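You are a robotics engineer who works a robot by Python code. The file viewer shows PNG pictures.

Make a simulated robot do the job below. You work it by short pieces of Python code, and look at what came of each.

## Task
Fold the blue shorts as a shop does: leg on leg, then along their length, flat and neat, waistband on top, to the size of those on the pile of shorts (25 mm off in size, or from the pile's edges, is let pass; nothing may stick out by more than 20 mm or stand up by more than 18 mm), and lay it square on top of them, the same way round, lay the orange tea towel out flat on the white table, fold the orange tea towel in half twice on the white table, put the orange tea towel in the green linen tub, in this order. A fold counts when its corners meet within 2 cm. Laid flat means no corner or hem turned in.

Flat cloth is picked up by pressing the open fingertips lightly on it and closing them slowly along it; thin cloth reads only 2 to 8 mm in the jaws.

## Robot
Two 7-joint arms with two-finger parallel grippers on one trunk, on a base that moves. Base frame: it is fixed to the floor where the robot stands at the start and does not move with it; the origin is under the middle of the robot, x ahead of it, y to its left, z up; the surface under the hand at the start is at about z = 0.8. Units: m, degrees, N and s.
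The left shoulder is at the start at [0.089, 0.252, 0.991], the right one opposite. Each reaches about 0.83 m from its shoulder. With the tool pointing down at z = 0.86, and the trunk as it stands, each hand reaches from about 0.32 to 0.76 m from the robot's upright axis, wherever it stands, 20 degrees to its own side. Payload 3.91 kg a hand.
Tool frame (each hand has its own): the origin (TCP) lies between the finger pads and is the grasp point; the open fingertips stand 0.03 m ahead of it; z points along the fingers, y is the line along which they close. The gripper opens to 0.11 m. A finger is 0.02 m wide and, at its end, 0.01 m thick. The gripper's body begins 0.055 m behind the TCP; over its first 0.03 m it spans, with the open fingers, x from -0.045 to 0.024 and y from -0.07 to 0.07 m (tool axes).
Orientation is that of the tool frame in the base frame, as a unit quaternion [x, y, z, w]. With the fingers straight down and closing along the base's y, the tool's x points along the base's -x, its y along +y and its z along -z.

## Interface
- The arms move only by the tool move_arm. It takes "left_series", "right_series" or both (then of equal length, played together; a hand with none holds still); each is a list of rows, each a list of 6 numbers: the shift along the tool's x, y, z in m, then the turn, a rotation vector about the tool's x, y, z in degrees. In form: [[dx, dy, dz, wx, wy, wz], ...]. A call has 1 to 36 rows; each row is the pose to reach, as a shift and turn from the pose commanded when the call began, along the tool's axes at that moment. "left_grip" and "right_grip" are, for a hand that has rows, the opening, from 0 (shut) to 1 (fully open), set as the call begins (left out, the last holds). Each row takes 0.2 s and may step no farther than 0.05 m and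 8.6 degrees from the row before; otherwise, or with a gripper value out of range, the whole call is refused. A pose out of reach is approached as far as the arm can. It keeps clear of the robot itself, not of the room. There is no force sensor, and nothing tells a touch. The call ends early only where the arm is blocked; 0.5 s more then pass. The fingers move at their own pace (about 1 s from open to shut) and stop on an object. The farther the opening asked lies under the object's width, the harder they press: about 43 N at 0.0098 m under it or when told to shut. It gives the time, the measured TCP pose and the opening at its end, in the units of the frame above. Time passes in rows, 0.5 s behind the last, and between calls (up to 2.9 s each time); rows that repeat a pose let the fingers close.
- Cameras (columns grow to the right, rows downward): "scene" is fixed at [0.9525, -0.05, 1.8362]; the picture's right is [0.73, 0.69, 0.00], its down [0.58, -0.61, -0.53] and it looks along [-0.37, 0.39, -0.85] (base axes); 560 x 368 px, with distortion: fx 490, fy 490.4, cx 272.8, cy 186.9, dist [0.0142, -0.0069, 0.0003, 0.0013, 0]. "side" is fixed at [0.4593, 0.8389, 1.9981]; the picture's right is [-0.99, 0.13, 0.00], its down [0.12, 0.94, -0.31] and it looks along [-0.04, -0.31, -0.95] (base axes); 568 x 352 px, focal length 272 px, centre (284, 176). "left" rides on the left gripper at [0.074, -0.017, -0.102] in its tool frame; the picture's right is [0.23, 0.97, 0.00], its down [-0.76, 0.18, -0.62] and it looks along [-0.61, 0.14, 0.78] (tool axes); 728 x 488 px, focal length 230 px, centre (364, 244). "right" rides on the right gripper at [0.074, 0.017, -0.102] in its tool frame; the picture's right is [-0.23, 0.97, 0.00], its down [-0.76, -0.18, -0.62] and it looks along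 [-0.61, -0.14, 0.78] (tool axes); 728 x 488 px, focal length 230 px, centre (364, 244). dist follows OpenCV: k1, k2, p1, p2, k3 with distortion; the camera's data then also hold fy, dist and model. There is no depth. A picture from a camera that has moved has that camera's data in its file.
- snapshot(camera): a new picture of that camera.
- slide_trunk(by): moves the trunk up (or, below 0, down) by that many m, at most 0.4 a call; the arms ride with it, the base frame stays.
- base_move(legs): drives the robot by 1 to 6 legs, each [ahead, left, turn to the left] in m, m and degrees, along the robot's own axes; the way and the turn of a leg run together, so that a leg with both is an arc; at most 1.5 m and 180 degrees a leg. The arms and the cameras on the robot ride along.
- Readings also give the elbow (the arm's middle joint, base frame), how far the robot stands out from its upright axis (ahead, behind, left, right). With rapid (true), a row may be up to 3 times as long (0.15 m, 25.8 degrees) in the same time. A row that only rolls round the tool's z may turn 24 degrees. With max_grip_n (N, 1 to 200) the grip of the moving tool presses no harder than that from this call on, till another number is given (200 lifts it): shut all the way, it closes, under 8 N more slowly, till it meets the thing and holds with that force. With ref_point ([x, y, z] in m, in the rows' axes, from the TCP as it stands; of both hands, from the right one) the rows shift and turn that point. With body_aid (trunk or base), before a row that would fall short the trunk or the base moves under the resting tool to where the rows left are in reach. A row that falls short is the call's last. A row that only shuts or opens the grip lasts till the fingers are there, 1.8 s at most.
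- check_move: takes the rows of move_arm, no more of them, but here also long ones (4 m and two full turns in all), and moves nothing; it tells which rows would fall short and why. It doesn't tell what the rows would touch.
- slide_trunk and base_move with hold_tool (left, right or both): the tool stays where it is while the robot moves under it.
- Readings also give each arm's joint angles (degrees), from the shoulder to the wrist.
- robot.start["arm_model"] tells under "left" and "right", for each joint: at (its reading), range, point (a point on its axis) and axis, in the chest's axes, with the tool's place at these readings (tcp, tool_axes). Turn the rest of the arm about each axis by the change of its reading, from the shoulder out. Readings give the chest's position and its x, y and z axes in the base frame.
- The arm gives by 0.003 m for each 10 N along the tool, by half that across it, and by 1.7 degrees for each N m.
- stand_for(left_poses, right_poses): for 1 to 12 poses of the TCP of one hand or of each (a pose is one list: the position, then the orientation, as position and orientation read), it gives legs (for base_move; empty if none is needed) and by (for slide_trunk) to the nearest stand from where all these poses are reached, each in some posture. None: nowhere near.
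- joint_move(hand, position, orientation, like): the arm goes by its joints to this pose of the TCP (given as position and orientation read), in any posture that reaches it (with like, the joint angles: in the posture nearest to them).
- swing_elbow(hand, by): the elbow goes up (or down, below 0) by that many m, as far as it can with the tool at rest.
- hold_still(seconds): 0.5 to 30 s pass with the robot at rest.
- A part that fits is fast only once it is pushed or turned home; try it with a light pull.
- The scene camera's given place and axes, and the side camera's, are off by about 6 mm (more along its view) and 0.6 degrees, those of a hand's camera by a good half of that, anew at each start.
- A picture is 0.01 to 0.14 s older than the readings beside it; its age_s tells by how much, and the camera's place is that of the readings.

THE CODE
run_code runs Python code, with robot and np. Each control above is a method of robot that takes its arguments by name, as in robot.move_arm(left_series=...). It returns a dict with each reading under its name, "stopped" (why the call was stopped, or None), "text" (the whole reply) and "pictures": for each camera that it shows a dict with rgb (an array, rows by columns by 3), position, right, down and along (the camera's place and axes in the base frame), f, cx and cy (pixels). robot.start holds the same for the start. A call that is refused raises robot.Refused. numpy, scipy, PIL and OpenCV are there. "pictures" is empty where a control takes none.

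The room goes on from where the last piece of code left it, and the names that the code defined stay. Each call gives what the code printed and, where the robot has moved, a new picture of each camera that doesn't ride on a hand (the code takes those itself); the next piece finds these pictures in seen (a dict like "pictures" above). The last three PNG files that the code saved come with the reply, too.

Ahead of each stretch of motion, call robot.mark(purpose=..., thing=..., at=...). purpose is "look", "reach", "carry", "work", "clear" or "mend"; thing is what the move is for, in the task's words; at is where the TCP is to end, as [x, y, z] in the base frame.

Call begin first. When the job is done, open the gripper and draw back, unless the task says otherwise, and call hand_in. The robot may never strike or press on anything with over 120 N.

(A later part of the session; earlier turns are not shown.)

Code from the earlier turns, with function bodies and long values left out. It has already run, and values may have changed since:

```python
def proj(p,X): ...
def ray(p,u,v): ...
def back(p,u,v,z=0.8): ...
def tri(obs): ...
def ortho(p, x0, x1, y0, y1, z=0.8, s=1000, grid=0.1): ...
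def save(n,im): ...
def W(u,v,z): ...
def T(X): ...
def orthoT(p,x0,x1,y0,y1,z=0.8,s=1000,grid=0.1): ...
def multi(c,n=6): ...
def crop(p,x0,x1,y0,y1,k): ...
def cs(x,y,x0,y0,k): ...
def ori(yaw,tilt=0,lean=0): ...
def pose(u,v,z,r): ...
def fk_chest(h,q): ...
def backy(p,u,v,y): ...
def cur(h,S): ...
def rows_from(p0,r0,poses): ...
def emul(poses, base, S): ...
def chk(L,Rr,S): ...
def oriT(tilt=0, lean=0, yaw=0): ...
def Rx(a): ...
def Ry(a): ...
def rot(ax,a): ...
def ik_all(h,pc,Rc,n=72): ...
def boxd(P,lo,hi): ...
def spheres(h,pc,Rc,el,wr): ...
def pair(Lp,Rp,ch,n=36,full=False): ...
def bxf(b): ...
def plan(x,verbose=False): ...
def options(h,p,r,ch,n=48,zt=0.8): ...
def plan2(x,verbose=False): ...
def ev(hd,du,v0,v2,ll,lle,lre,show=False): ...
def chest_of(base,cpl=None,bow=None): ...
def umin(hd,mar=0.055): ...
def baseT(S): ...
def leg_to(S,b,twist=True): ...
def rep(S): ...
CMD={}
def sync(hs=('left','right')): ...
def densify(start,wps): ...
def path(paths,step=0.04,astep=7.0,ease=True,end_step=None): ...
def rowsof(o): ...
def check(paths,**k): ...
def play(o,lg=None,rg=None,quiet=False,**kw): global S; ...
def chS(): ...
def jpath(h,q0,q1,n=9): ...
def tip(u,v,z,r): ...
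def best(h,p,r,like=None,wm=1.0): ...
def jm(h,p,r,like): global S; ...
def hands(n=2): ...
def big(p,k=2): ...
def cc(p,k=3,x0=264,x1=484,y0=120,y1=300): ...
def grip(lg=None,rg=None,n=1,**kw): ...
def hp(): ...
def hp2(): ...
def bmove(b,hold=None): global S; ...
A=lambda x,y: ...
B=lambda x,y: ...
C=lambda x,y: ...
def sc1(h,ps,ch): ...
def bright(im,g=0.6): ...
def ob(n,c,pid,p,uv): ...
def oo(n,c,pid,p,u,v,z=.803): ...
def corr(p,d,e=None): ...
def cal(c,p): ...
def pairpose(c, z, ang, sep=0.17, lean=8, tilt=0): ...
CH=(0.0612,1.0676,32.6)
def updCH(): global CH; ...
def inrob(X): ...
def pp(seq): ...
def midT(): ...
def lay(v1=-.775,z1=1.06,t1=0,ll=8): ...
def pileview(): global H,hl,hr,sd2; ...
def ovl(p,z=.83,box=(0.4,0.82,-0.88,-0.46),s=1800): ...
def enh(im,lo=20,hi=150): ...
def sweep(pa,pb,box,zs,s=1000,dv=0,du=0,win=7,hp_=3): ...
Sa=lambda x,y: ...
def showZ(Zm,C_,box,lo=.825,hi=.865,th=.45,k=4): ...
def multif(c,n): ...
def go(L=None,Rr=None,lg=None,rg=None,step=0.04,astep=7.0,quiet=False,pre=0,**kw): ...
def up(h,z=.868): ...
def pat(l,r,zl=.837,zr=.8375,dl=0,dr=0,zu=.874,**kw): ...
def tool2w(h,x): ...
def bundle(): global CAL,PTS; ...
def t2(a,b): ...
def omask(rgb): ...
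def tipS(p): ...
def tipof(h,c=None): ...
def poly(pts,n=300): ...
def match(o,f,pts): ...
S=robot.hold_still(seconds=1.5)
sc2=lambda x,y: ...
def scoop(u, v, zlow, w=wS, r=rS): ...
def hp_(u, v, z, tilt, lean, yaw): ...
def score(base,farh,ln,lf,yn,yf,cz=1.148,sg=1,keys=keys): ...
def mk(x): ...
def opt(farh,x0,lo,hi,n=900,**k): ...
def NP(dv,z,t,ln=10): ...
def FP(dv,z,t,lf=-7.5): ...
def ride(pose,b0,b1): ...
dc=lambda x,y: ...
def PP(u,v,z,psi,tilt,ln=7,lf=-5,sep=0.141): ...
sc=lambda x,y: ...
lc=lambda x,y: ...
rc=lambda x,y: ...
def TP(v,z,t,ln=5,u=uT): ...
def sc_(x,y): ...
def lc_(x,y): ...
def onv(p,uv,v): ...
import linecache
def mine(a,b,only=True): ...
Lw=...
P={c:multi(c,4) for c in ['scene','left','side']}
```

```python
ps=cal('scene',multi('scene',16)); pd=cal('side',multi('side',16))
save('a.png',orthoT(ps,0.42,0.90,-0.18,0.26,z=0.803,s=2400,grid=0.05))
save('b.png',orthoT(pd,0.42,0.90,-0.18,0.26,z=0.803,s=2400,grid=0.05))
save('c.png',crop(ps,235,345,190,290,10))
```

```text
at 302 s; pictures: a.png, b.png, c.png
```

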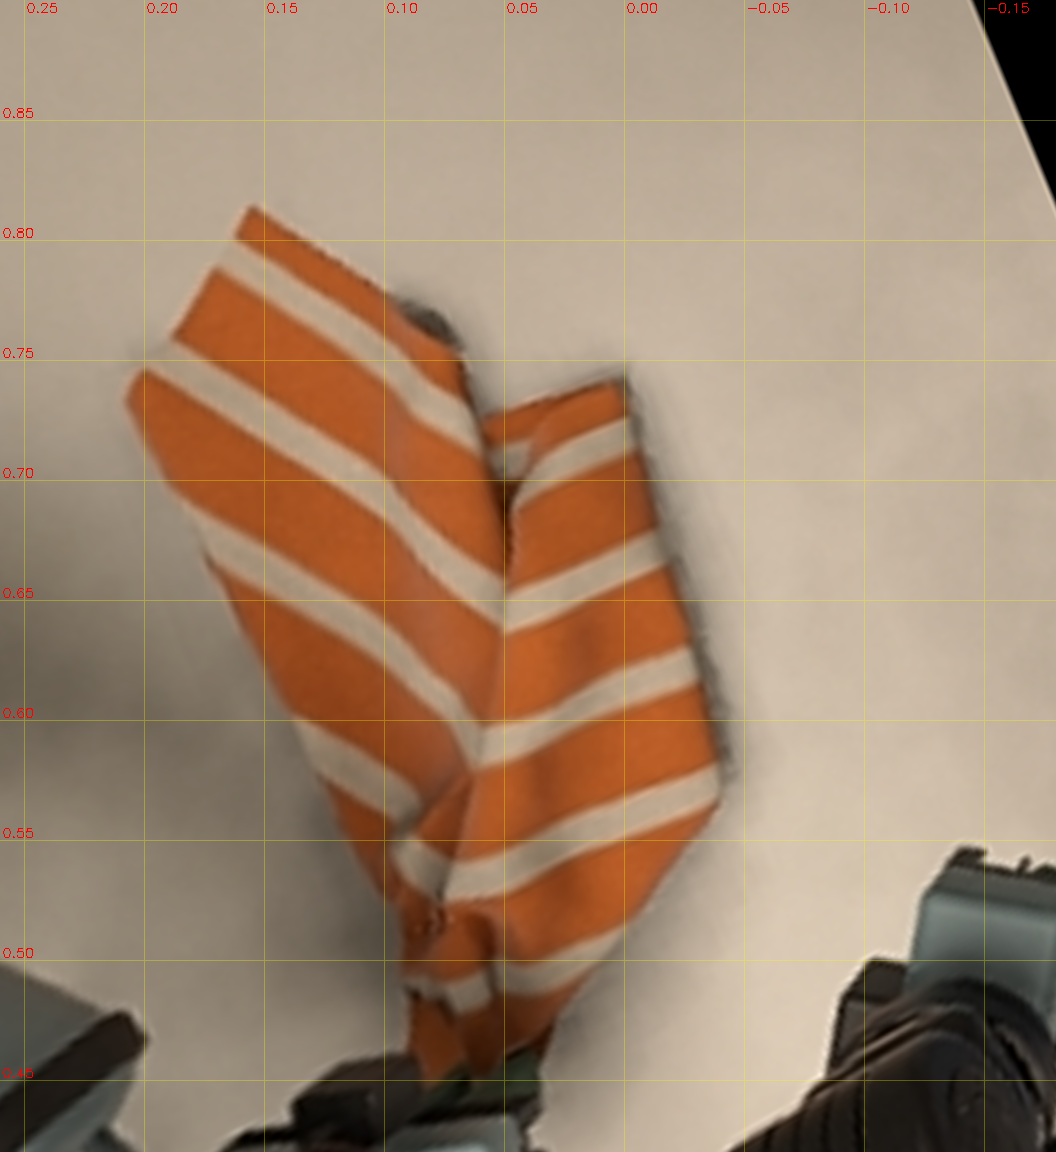

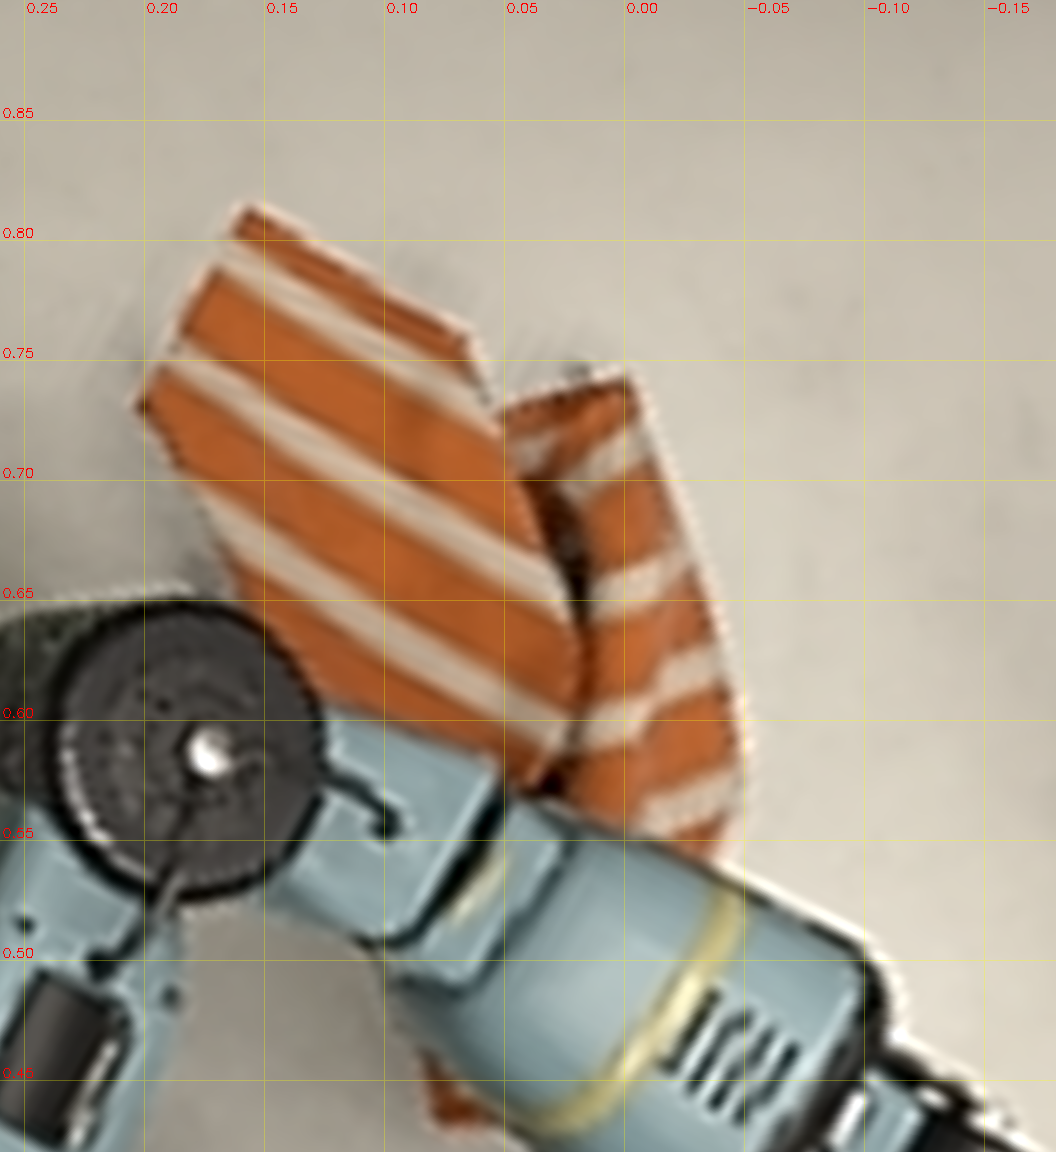

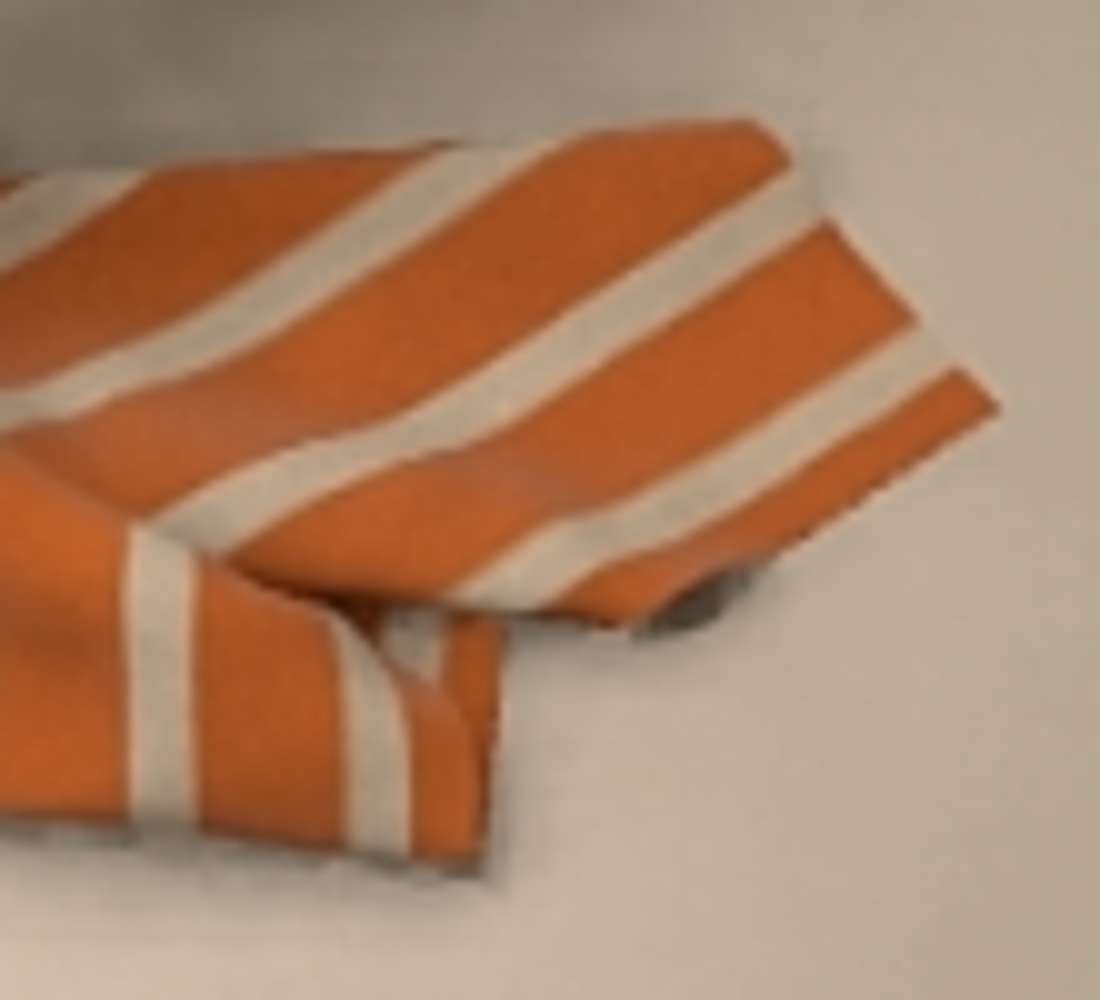

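```python
Dc=np.array([0.815,0.155]); dD=np.array([np.cos(np.radians(191)),np.sin(np.radians(191))])
gD=Dc+0.022*dD; print(gD)
rD=oriT(0,0,-79)
for B in [(0.19,0.08,0),(0.20,0.05,0),(0.19,0.12,0),(0.17,0.05,8),(0.17,0.10,5),(0.22,0.08,0),(0.15,0.15,0)]:
    ch=chest_of(B)
    Lwait=tip(0.56,0.32,0.93,oriT(0,0,-45))
    s=[pair(Lwait,tip(*gD,0.80,rD),ch,24),pair(Lwait,tip(0.76,0.05,1.02,oriT(0,0,-30)),ch,24),pair(Lwait,tip(0.70,-0.14,1.08,oriT(0,0,15)),ch,24),pair(tip(0.68,0.08,0.80,oriT(0,0,-45)),tip(0.66,-0.30,1.02,oriT(0,0,45)),ch,24),pair(tip(0.45,B[1]+0.2,1.19,oriT(0,0,-60)),tip(0.45,B[1]-0.26,1.19,oriT(0,0,60)),ch,24)]
    print(B,np.round(s,3))
print(robot.start['arm_model']['right'])
```

```text
[0.7934042 0.1508022]
(0.19, 0.08, 0) [0.011 0.033 0.033 0.086 0.024]
(0.2, 0.05, 0) [-0.013  0.026  0.026  0.08   0.016]
(0.19, 0.12, 0) [0.036 0.036 0.036 0.091 0.024]
(0.17, 0.05, 8) [0.016 0.072 0.054 0.086 0.036]
(0.17, 0.1, 5) [0.04  0.063 0.048 0.074 0.04 ]
(0.22, 0.08, 0) [ 0.013  0.013  0.013  0.087 -0.002]
(0.15, 0.15, 0) [0.004 0.067 0.061 0.063 0.048]
{'at': [147.12, 1.68, -66.63, 82.16, -70.55, 115.03, -91.02], 'range': [[-66.0, 170.0], [-23.0, 147.0], [-147.0, 147.0], [2.0, 144.0], [-164.0, 164.0], [-115.0, 115.0], [-172.0, 172.0]], 'point': [[0.02, -0.182, 0.0], [0.02, -0.252, 0.0], [0.0742, -0.2549, 0.0838], [0.191, -0.2342, 0.2865], [0.1847, -0.1499, 0.3449], [0.1342, 0.0392, 0.4181], [0.1667, 0.0393, 0.3737]], 'axis': [[0.0, -1.0, 0.0], [0.8398, 0.0, -0.5429], [0.5426, -0.0293, 0.8395], [-0.7772, -0.3965, 0.4886], [-0.2416, 0.905, 0.3502], [-0.8067, 0.0133, -0.5909], [0.591, 0.0024, -0.8067]], 'slides': [False, False, False, False, False, False, False], 'tcp': [0.2465, 0.0396, 0.2648], 'tool_axes': [[-0.8067, -0.0044, -0.591], [-0.005, 1.0, -0.0007], [0.591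, 0.0024, -0.8067]]}
at 302 s; pictures: none, as the robot has not moved
```

```python
for B in [(0.19,0.08,0),(0.19,0.12,0),(0.17,0.10,8),(0.17,0.08,12),(0.19,0.16,0),(0.21,0.12,0),(0.18,0.12,8)]:
    ch=chest_of(B)
    print(B,'D',sc1('right',tip(*gD,0.80,rD),ch))
    print('   wait',sc1('left',tip(0.62,0.33,0.93,oriT(0,0,-45)),ch)[0],'R1',sc1('right',tip(0.76,0.05,1.02,oriT(0,0,-30)),ch)[0],'R2',sc1('right',tip(0.66,-0.30,1.02,oriT(0,0,45)),ch),'E',sc1('left',tip(0.68,0.08,0.80,oriT(0,0,-45)),ch)[0])
```

```text
(0.19, 0.08, 0) D (np.float64(0.011), array([103., -20., -84.,  22.,  75., -82., 121.]), array([ 0.55, -0.03,  1.07]))
   wait 0.075 R1 0.084 R2 (np.float64(0.095), array([-17., 119.,  48., 105., 110., -85., -10.]), array([ 0.39, -0.45,  1.25])) E 0.114
(0.19, 0.12, 0) D (np.float64(0.049), array([ 99.,  -8., -77.,  41.,  67., -87., 127.]), array([ 0.57, -0.06,  1.05]))
   wait 0.077 R1 0.087 R2 (np.float64(0.096), array([ -9., 118.,  37., 102., 112., -83., -17.]), array([ 0.38, -0.42,  1.27])) E 0.092
(0.17, 0.1, 8) D (np.float64(0.066), array([ 92.,  -2., -59.,  47.,  51., -94., 127.]), array([ 0.57, -0.06,  1.02]))
   wait 0.116 R1 0.091 R2 (np.float64(0.106), array([  8., 113.,  19., 106., 111., -83., -15.]), array([ 0.38, -0.43,  1.26])) E 0.059
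(0.17, 0.08, 12) D (np.float64(0.082), array([ 96.,   4., -70.,  51.,  63., -90., 134.]), array([ 0.59, -0.08,  1.03]))
   wait 0.112 R1 0.092 R2 (np.float64(0.11), array([ 22., 113.,   5., 111., 112., -82., -12.]), array([ 0.39, -0.44,  1.27])) E 0.05
(0.19, 0.16, 0) D (np.float64(0.079), array([104.,   1., -90.,  51.,  80., -82., 130.]), array([ 0.58, -0.07,  1.07]))
   wait 0.081 R1 0.092 R2 (np.float64(0.102), array([ -7., 116.,  34.,  98., 111., -84., -24.]), array([ 0.36, -0.38,  1.26])) E 0.069
(0.21, 0.12, 0) D (np.float64(0.065), array([104.,  -3., -92.,  51.,  81., -82., 135.]), array([ 0.6 , -0.08,  1.07]))
   wait 0.062 R1 0.087 R2 (np.float64(0.101), array([ -4., 117.,  32., 106., 112., -83., -16.]), array([ 0.38, -0.42,  1.27])) E 0.095
(0.18, 0.12, 8) D (np.float64(0.101), array([104.,   7., -89.,  56.,  80., -82., 136.]), array([ 0.6 , -0.09,  1.07]))
   wait 0.111 R1 0.093 R2 (np.float64(0.11), array([ 16., 114.,   9., 106., 112., -82., -18.]), array([ 0.37, -0.41,  1.27])) E 0.05
at 302 s; pictures: none, as the robot has not moved
```

```python
B4=(0.185,0.13,5)
Lwait=tip(0.60,0.33,0.93,oriT(0,0,-45)); Rpre=tip(gD[0]-0.004,gD[1]-0.004,0.885,rD)
Le=emul([Lwait],B4,S)[0]; Re=emul([Rpre],B4,S)[0]
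le=tipof('left',Le); re_=tipof('right',Re); print(le,re_)
Lw=[tip(0.472,0.04,0.875,oriT(0,0,5)),tip(0.53,0.12,0.92,oriT(0,0,-25)),Le]
Rw=[tip(0.58,-0.19,0.93,oriT(0,0,35)),tip(0.65,-0.13,0.915,oriT(0,0,-35)),Re]
print([round(float(pair(a,b,chS())),3) for a,b in zip(Lw,Rw)])
check({'left':Lw,'right':Rw},step=0.04,astep=8)
```

```text
[0.63683299 0.22671084 0.93      ] [ 0.73149811 -0.01920358  0.885     ]
[0.083, 0.084, 0.084]
24 right hand would fall short: row 8, 9, 10, 11, 12, 13, 14, 15, 16, 17, 18, 19, 20, 21, 22, 23 (row 8: joint 3, 7 at its end (1 is at the shoulder); short by 0.009 m and 9.0 degrees; another posture of the arm reaches the last pose; with body_aid the robot looks for a place from which the rows are in reach)
at 302 s; pictures: scene, side
```

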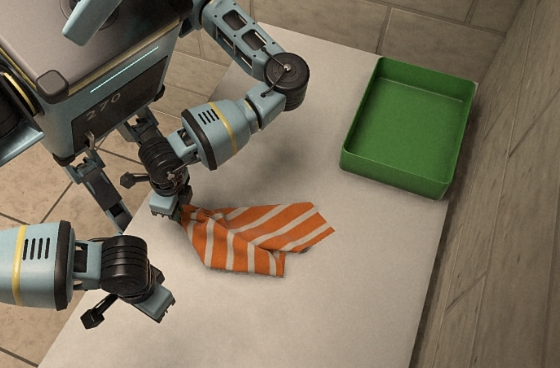

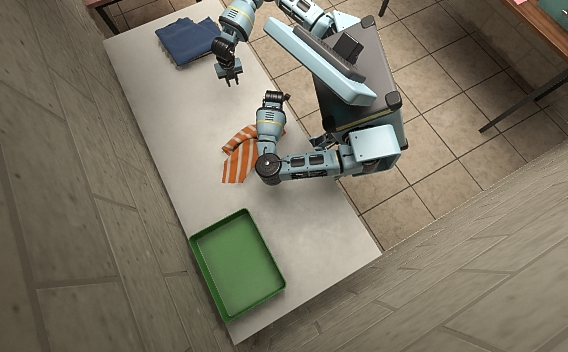

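```python
rD=oriT(0,0,101)
Rpre=tip(gD[0]-0.004,gD[1]-0.004,0.885,rD); Re=emul([Rpre],B4,S)[0]
Rw=[tip(0.58,-0.19,0.93,oriT(0,0,80)),tip(0.65,-0.13,0.915,oriT(0,0,78)),Re]
print([round(float(pair(a,b,chS())),3) for a,b in zip(Lw,Rw)])
# look ahead: the page turn from the would-be stand
nxt=emul([tip(*gD,0.80,rD),tip(0.78,0.10,0.95,oriT(0,0,125)),tip(0.73,-0.08,1.08,oriT(0,0,180)),tip(0.66,-0.30,1.02,oriT(0,0,225))],B4,S)
check({'right':Rw+nxt},step=0.04,astep=8)
check({'left':Lw,'right':Rw},step=0.04,astep=8)
```

```text
[0.083, 0.084, 0.084]
29 every row is in reach
12 every row is in reach
at 302 s; pictures: scene, side
```

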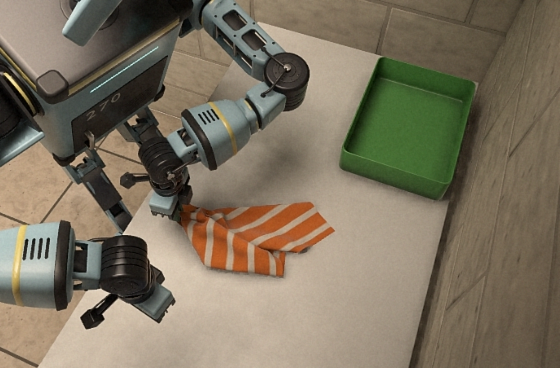

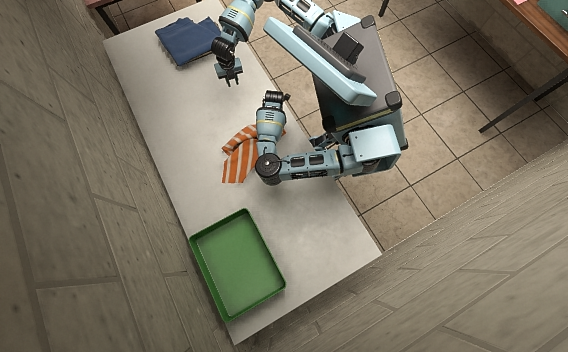

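```python
robot.mark(purpose='mend',thing='orange tea towel',at=list(tip(*gD,0.80,rD)[0]))
go(Lw,Rw,lg=0.35,rg=0.31,step=0.04,astep=8,pre=2)
bmove(B4)
P={c:multi(c,4) for c in ['scene','right','side']}
Pc={c:cal(c,P[c]) for c in P}
save('a.png',big(P['right'],2)); save('b.png',orthoT(Pc['right'],0.70,0.88,0.04,0.24,z=0.802,s=5000,grid=0.02))
print(tipof('right'))
```

```text
t 305.7 stopped None base [  0.176   0.22  -19.9  ]
left [0.6369 0.2275 0.9609] z-ax [-0. -0. -1.] y-ax [ 0.94  0.34 -0.  ] w 0.0386 q [115.5, 42.8, -87.0, 118.6, 90.7, -92.3, 25.7] el [0.64 0.54 1.14]
right [ 0.7314 -0.0195  0.9151] z-ax [-0. -0. -1.] y-ax [-0.97  0.24  0.  ] w 0.0341 q [125.3, 3.7, -115.1, 59.5, -69.3, 74.3, 134.7] el [ 0.46 -0.15  1.18]
left joints allow a turn about the tool's z of: [190.0, -140.0] | right joints allow a turn about the tool's z of: [40.0, -300.0] chest 1.1496
err mm {'left': array([0.1, 0.8, 0.9]), 'right': array([-0.1, -0.3,  0.1])} 14 rows
t 307.5 stopped None base [0.184 0.128 4.6  ]
left [0.5992 0.3295 0.9607] z-ax [-0. -0. -1.] y-ax [ 0.71  0.7  -0.  ] w 0.0386 q [115.5, 42.8, -87.0, 118.6, 90.7, -92.3, 25.9] el [0.47 0.61 1.14]
right [0.7878 0.1443 0.9148] z-ax [-0.   -0.01 -1.  ] y-ax [-0.98 -0.19  0.  ] w 0.0341 q [125.3, 3.7, -115.1, 59.5, -69.3, 74.3, 134.7] el [ 0.6  -0.08  1.18]
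 chest 1.1495
[0.78770668 0.14414818 0.8848006 ]
at 307 s; pictures: scene, side, a.png, b.png
```

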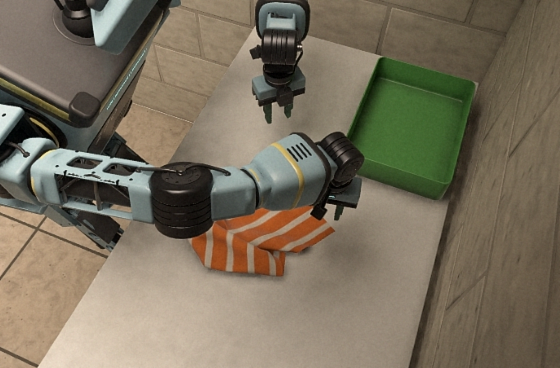

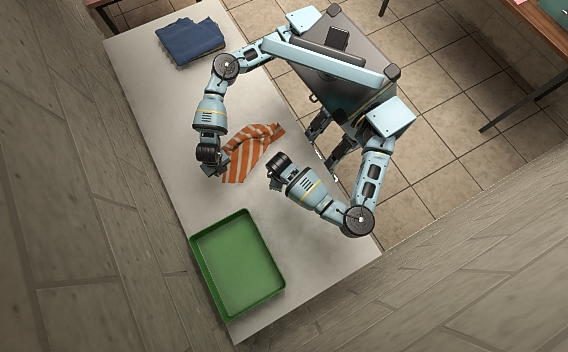

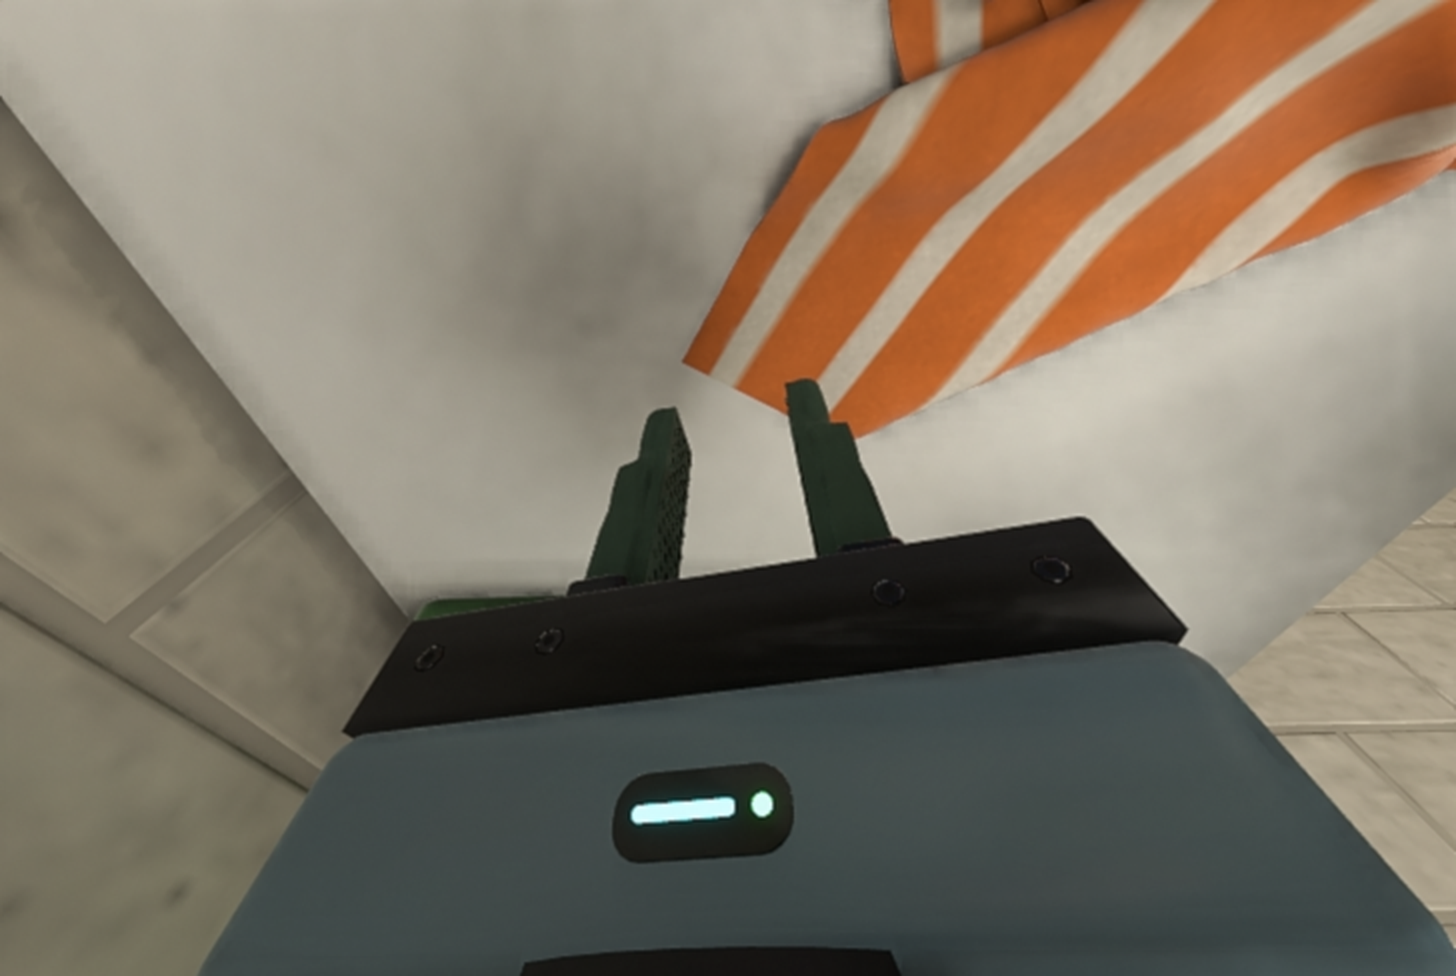

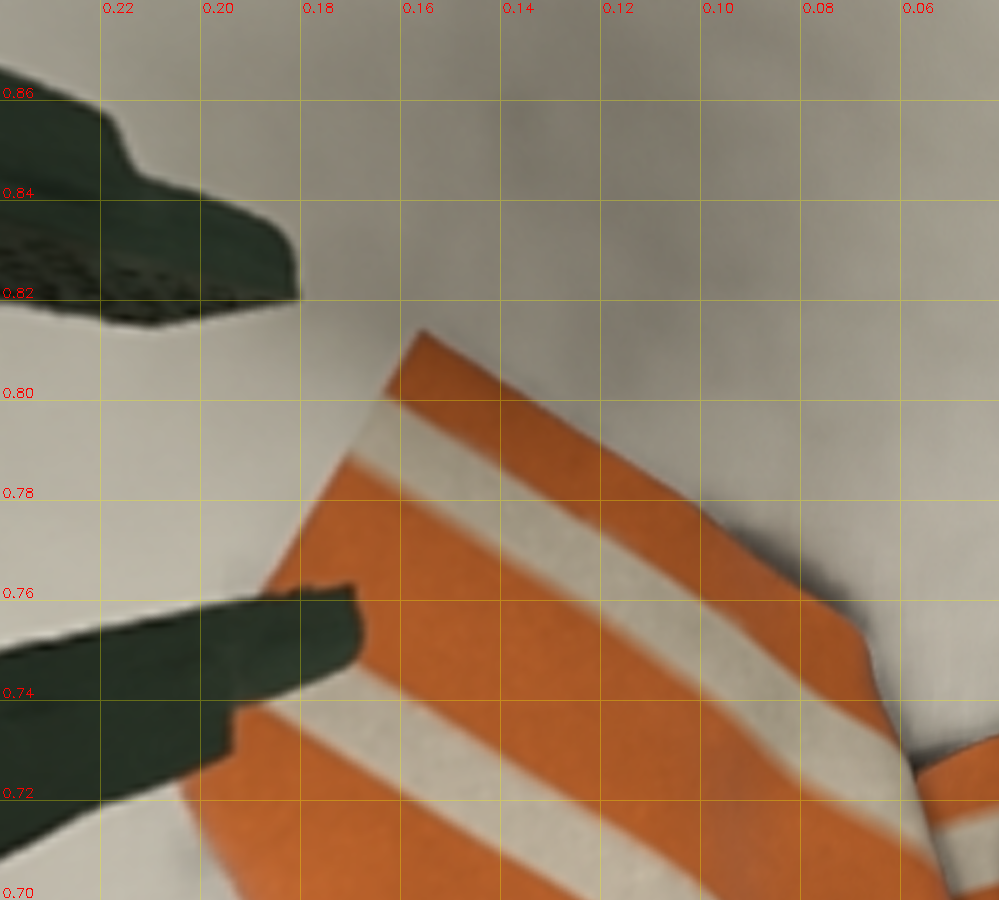

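```python
gD=np.array([0.814,0.1555])+0.025*dD
go(None,[tip(*gD,0.82,rD),tip(*gD,0.7993,rD)],step=0.028)
P0=multi('right',1)
grip(None,0.15,3,max_grip_n=25)
P1=multi('right',1)
grip(None,0.0,1,max_grip_n=25); rep(S)
P2=multi('right',1)
save('a.png',np.hstack([crop(p,290,450,130,270,3) for p in (P0,P1,P2)]))
```

```text
t 308.8 stopped None base [0.184 0.128 4.6  ]
left [0.5987 0.3288 0.9611] z-ax [-0. -0. -1.] y-ax [ 0.71  0.7  -0.  ] w 0.0386 q [115.4, 42.8, -87.0, 118.6, 90.7, -92.3, 25.9] el [0.47 0.61 1.14]
right [0.7896 0.151  0.8328] z-ax [ 0.01  0.   -1.  ] y-ax [-0.98 -0.2  -0.01] w 0.0342 q [116.4, 0.3, -117.4, 52.9, -72.8, 68.3, 132.7] el [ 0.6  -0.07  1.13]
right joints allow a turn about the tool's z of: [40.0, -300.0] chest 1.1497
err mm {'right': array([0.1, 0.3, 3.5])} 5 rows
t 315.4 stopped None base [0.184 0.128 4.6  ]
left [0.5989 0.3289 0.961 ] z-ax [-0. -0. -1.] y-ax [ 0.71  0.7  -0.  ] w 0.0386 q [115.5, 42.8, -87.0, 118.6, 90.7, -92.4, 25.9] el [0.47 0.61 1.14]
right [0.79   0.1509 0.833 ] z-ax [ 0.  0. -1.] y-ax [-0.98 -0.19 -0.  ] w 0.0000 q [116.4, 0.3, -117.3, 52.6, -72.6, 68.4, 132.7] el [ 0.6  -0.06  1.13]
right joints allow a turn about the tool's z of: [40.0, -300.0] chest 1.1495
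at 315 s; pictures: scene, side, a.png
```

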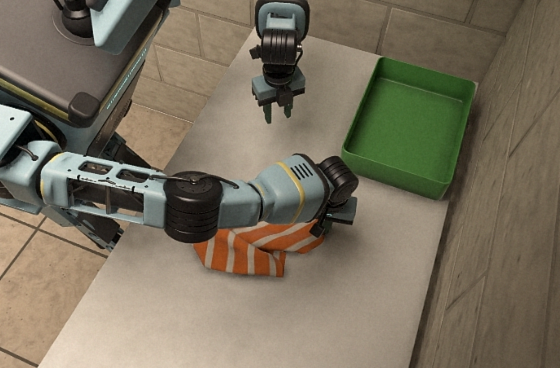

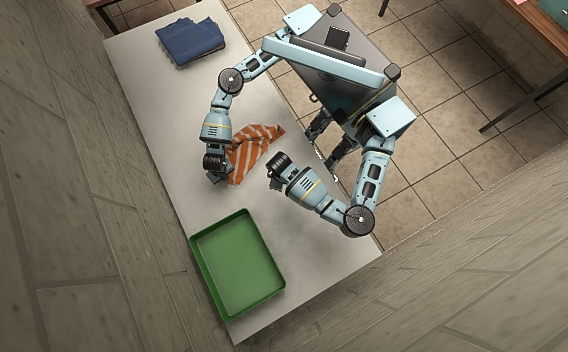

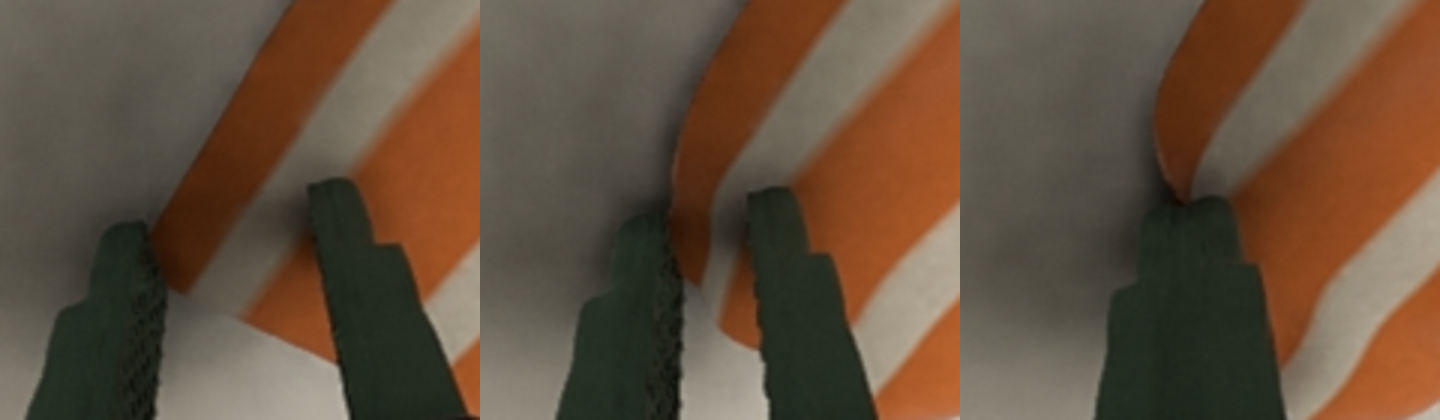

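```python
robot.mark(purpose='mend',thing='orange tea towel',at=list(tip(0.68,-0.28,1.02,oriT(0,0,225))[0]))
go(None,[tip(0.788,0.148,0.83,oriT(0,0,103)),tip(0.783,0.128,0.895,oriT(0,0,114))],step=0.03)
P={c:multi(c,2) for c in ['scene','right','left']}
save('a.png',crop(P['right'],200,560,0,300,3)); save('b.png',crop(P['scene'],170,400,130,310,4))
```

```text
t 317.3 stopped None base [0.184 0.128 4.6  ]
left [0.5992 0.3291 0.9609] z-ax [-0. -0. -1.] y-ax [ 0.71  0.7  -0.  ] w 0.0386 q [115.5, 42.8, -87.0, 118.6, 90.7, -92.4, 25.9] el [0.47 0.61 1.14]
right [0.7828 0.1282 0.924 ] z-ax [ 0.  0. -1.] y-ax [-0.91 -0.41 -0.  ] w 0.0000 q [126.3, 7.7, -113.5, 65.0, -71.4, 74.5, 123.4] el [ 0.6  -0.11  1.19]
right joints allow a turn about the tool's z of: [50.0, -290.0] chest 1.1494
err mm {'right': array([-0.2,  0.2, -1. ])} 5 rows
at 317 s; pictures: scene, side, a.png, b.png
```

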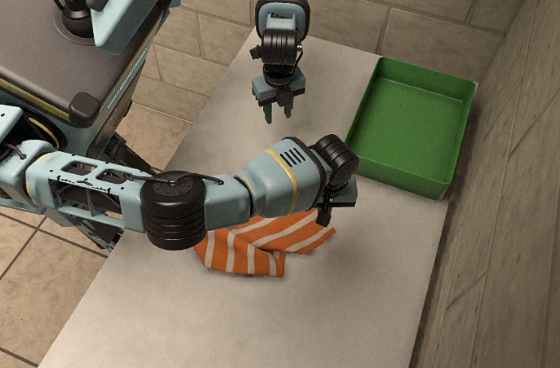

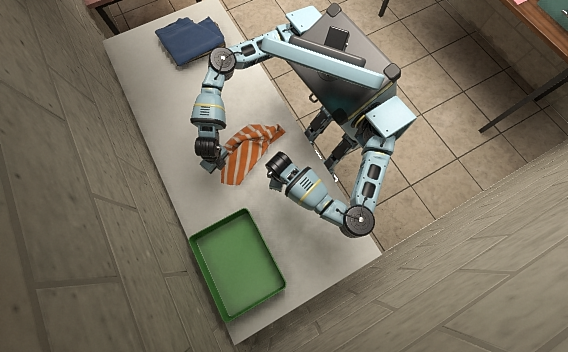

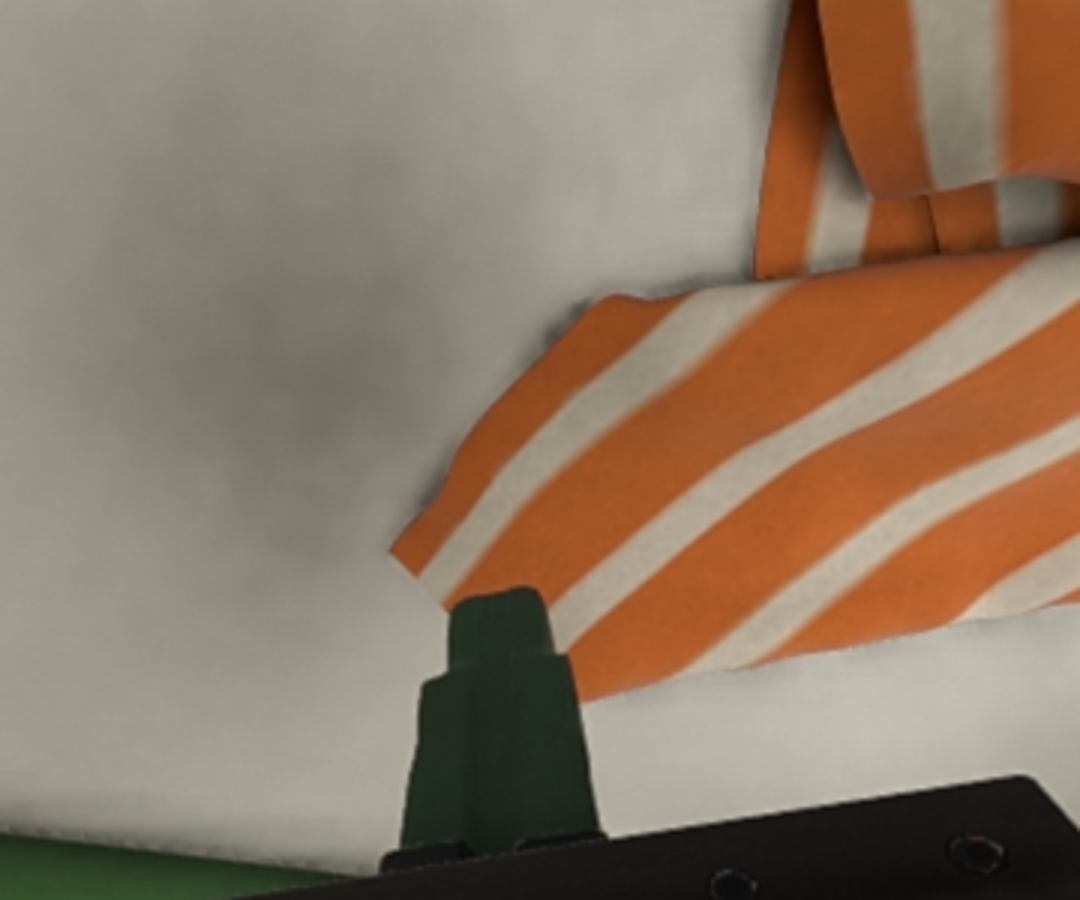

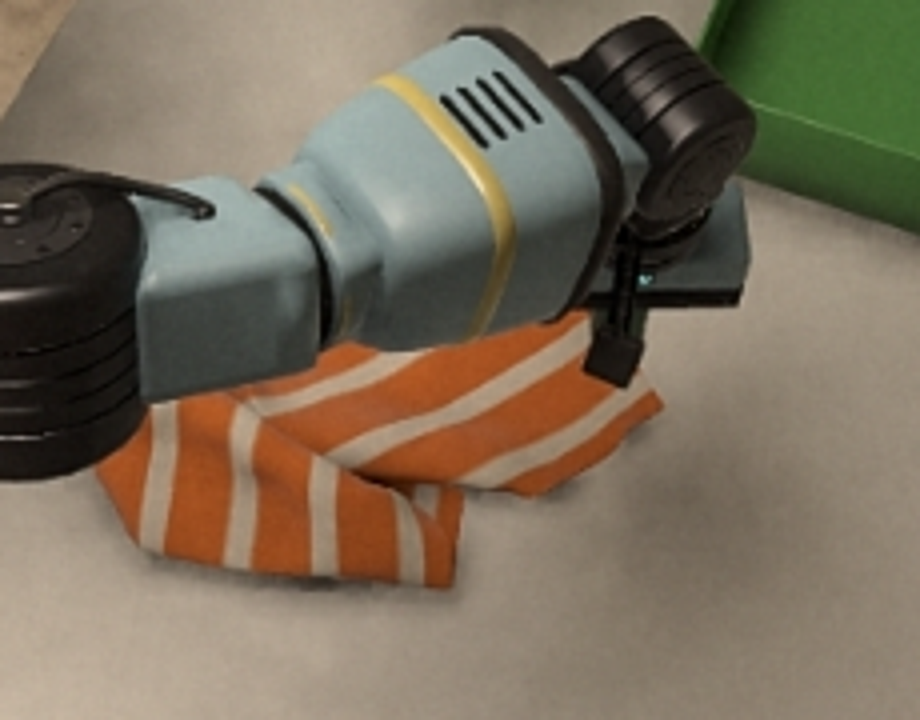

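```python
pr=cal('right',multi('right',3))
c0=T(back(pr,*cs(390,550,200,0,3),0.802)); c1=T(back(pr,*cs(585,700,200,0,3),0.802)); print(c0,c1)
save('b.png',orthoT(pr,0.70,0.88,0.04,0.24,z=0.802,s=5000,grid=0.02))
```

```text
[0.8170137  0.15489372 0.802     ] [0.73408616 0.20409264 0.802     ]
at 317 s; pictures: b.png
```

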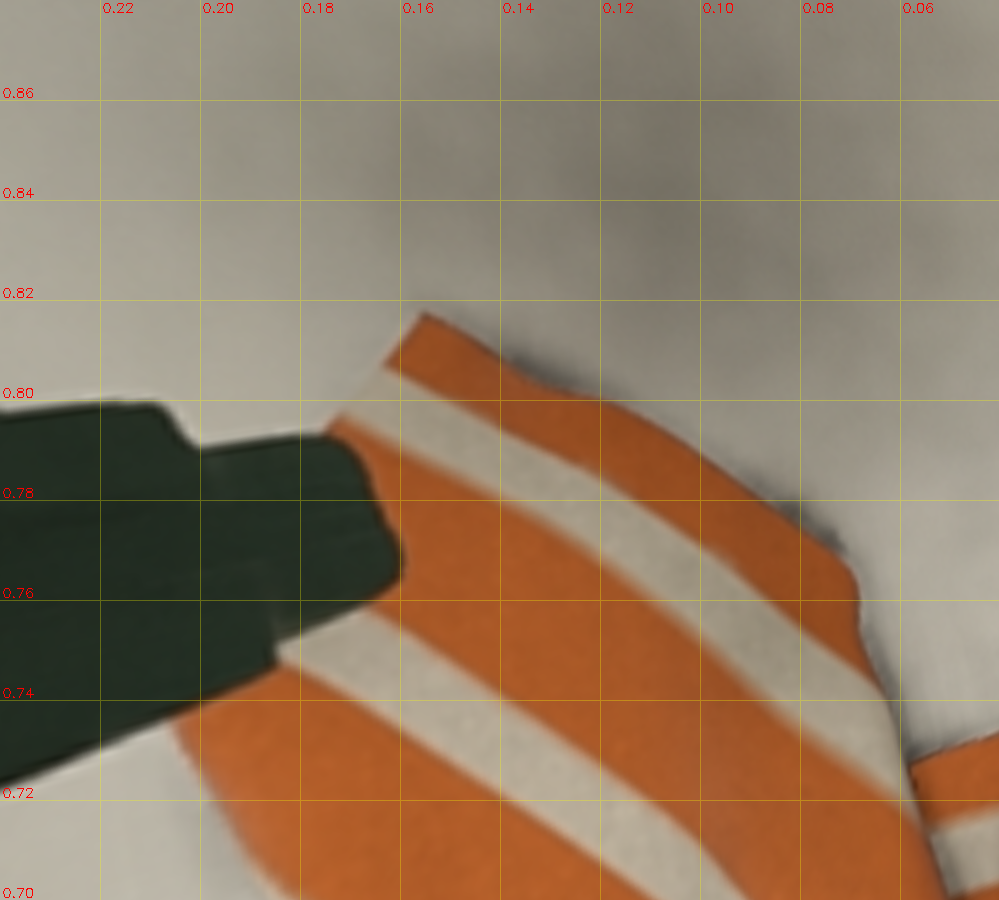

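```python
rD=oriT(0,0,148); gD=np.array([0.786,0.1355])
robot.mark(purpose='mend',thing='orange tea towel',at=list(tip(*gD,0.80,rD)[0]))
go(None,[tip(*gD,0.835,rD),tip(*gD,0.812,rD)],rg=0.43,step=0.025,astep=8,quiet=True)
go(None,[tip(*gD,0.8003,rD)],step=0.012)
P0=multi('right',1)
grip(None,0.2,3,max_grip_n=25)
P1=multi('right',1)
grip(None,0.0,1,max_grip_n=25); rep(S)
P2=multi('right',1)
save('a.png',np.hstack([crop(p,290,450,130,270,3) for p in (P0,P1,P2)]))
```

```text
t 319.8 stopped None base [0.184 0.128 4.6  ]
left [0.5987 0.3289 0.9612] z-ax [-0. -0. -1.] y-ax [ 0.71  0.7  -0.  ] w 0.0386 q [115.4, 42.8, -87.0, 118.6, 90.7, -92.3, 25.9] el [0.47 0.61 1.14]
right [0.7862 0.136  0.8332] z-ax [ 0.  0. -1.] y-ax [-0.53 -0.85 -0.01] w 0.0475 q [115.4, 4.3, -113.6, 57.3, -77.6, 69.5, 87.7] el [ 0.6  -0.09  1.12]
right joints allow a turn about the tool's z of: [90.0, -260.0] chest 1.1497
err mm {'right': array([0.2, 0.5, 2.9])} 1 rows
t 323.0 stopped None base [0.184 0.128 4.6  ]
left [0.5986 0.3289 0.9612] z-ax [-0. -0. -1.] y-ax [ 0.71  0.7  -0.  ] w 0.0386 q [115.5, 42.8, -87.0, 118.6, 90.7, -92.4, 25.9] el [0.47 0.61 1.14]
right [0.7865 0.1361 0.8342] z-ax [ 0.  0. -1.] y-ax [-0.53 -0.85 -0.  ] w 0.0102 q [115.5, 4.1, -113.5, 57.1, -77.6, 69.8, 87.6] el [ 0.6  -0.09  1.12]
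right joints allow a turn about the tool's z of: [90.0, -260.0] chest 1.1496
at 323 s; pictures: scene, side, a.png
```

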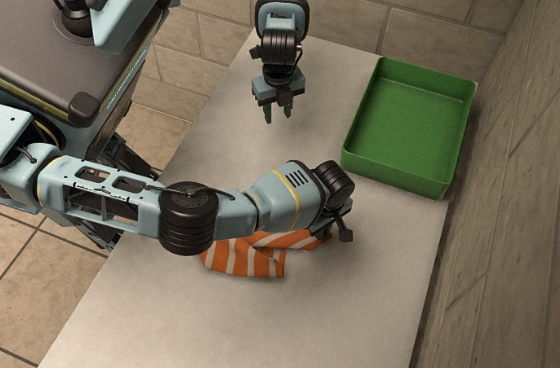

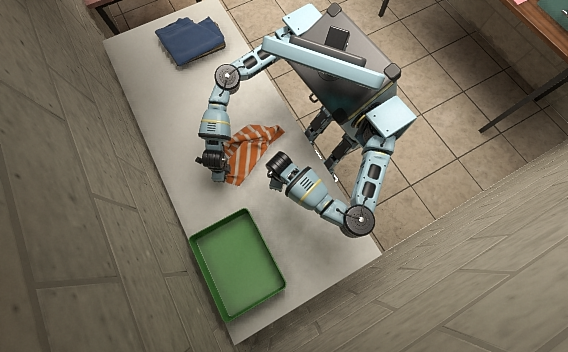

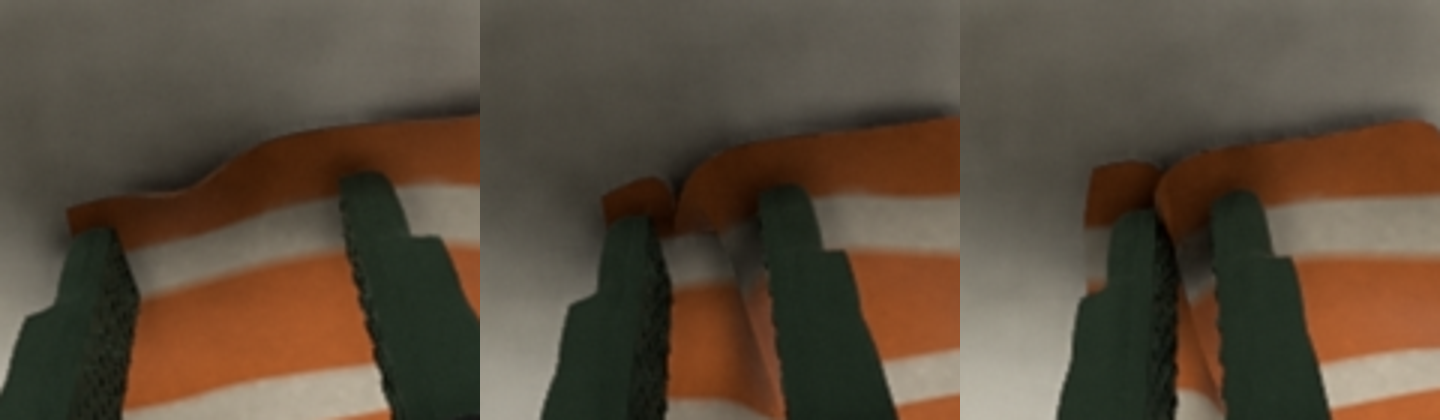

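```python
Rw=[tip(0.784,0.13,0.85,oriT(0,0,149)),tip(0.775,0.07,0.98,oriT(0,0,158)),tip(0.745,-0.09,1.075,oriT(0,0,175)),tip(0.71,-0.30,1.04,oriT(0,0,190))]
robot.mark(purpose='mend',thing='orange tea towel',at=list(Rw[-1][0]))
go(None,Rw,step=0.036)
P={c:multi(c,2) for c in ['scene','right','left']}
save('a.png',crop(P['scene'],130,400,130,368,4))
```

```text
t 327.5 stopped None base [0.184 0.128 4.6  ]
left [0.5996 0.3292 0.9606] z-ax [-0. -0. -1.] y-ax [ 0.71  0.7  -0.  ] w 0.0386 q [115.9, 42.8, -86.7, 118.7, 91.0, -92.6, 26.0] el [0.47 0.61 1.14]
right [ 0.7101 -0.3     1.0689] z-ax [ 0.  0. -1.] y-ax [ 0.17 -0.99 -0.  ] w 0.0026 q [148.4, 68.2, -111.1, 90.4, -78.7, 98.3, 15.7] el [ 0.42 -0.4   1.21]
right joints allow a turn about the tool's z of: [150.0, -180.0] chest 1.1469
err mm {'right': array([ 0.1, -0. , -1.1])} 18 rows
at 328 s; pictures: scene, side, a.png
```

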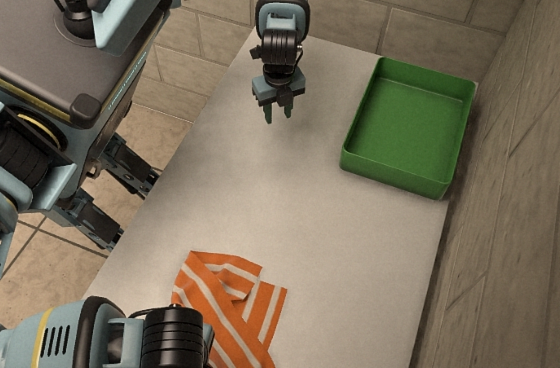

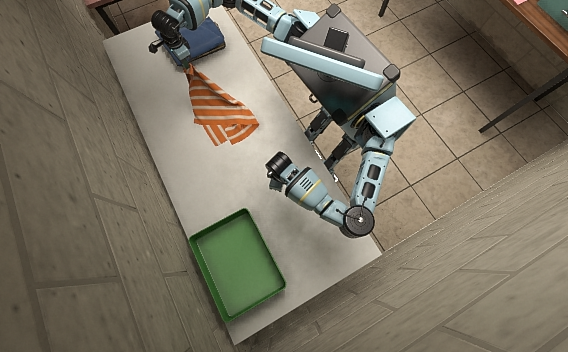

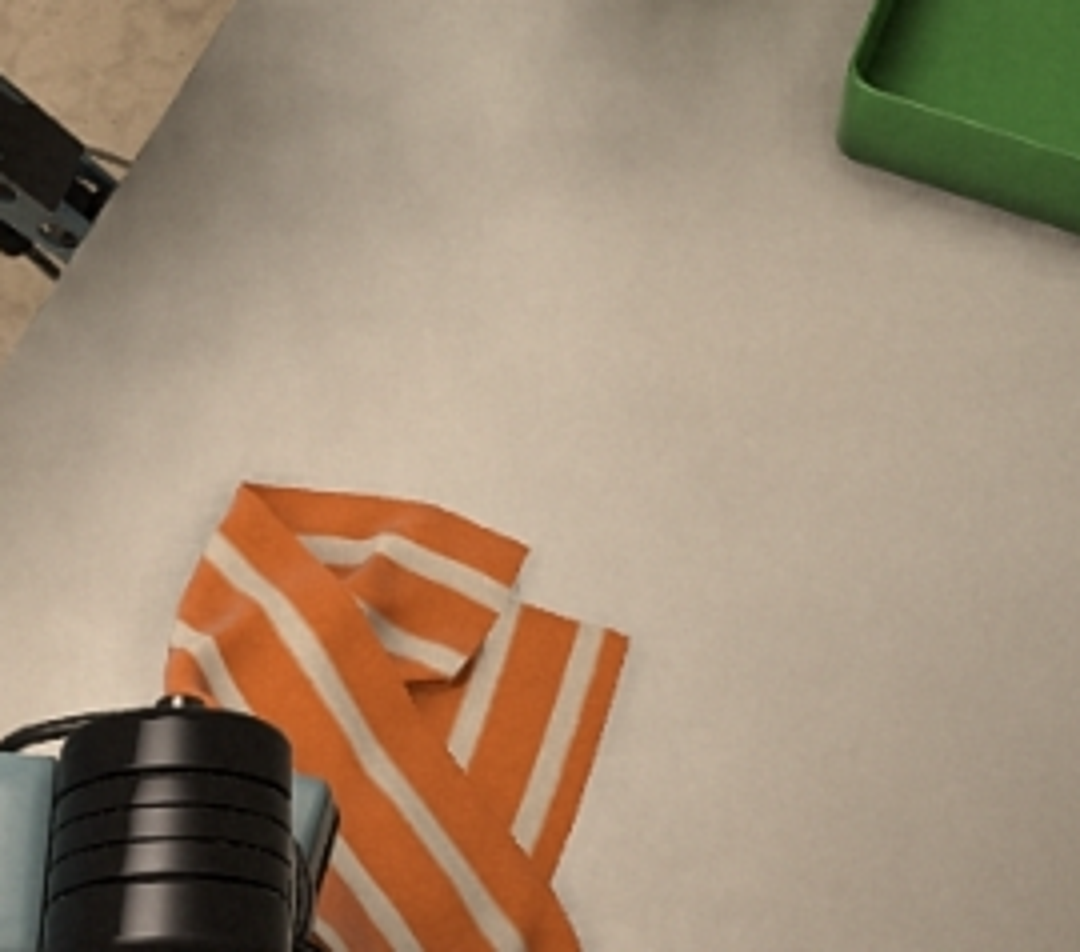

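```python
ps=cal('scene',multi('scene',10)); pd=cal('side',multi('side',10)); pr=cal('right',multi('right',3))
save('a.png',np.hstack([orthoT(ps,0.45,0.85,-0.30,0.10,z=0.802,s=1800,grid=0.05),orthoT(pd,0.45,0.85,-0.30,0.10,z=0.802,s=1800,grid=0.05)]))
save('b.png',big(pr,2))
```

```text
at 328 s; pictures: a.png, b.png
```

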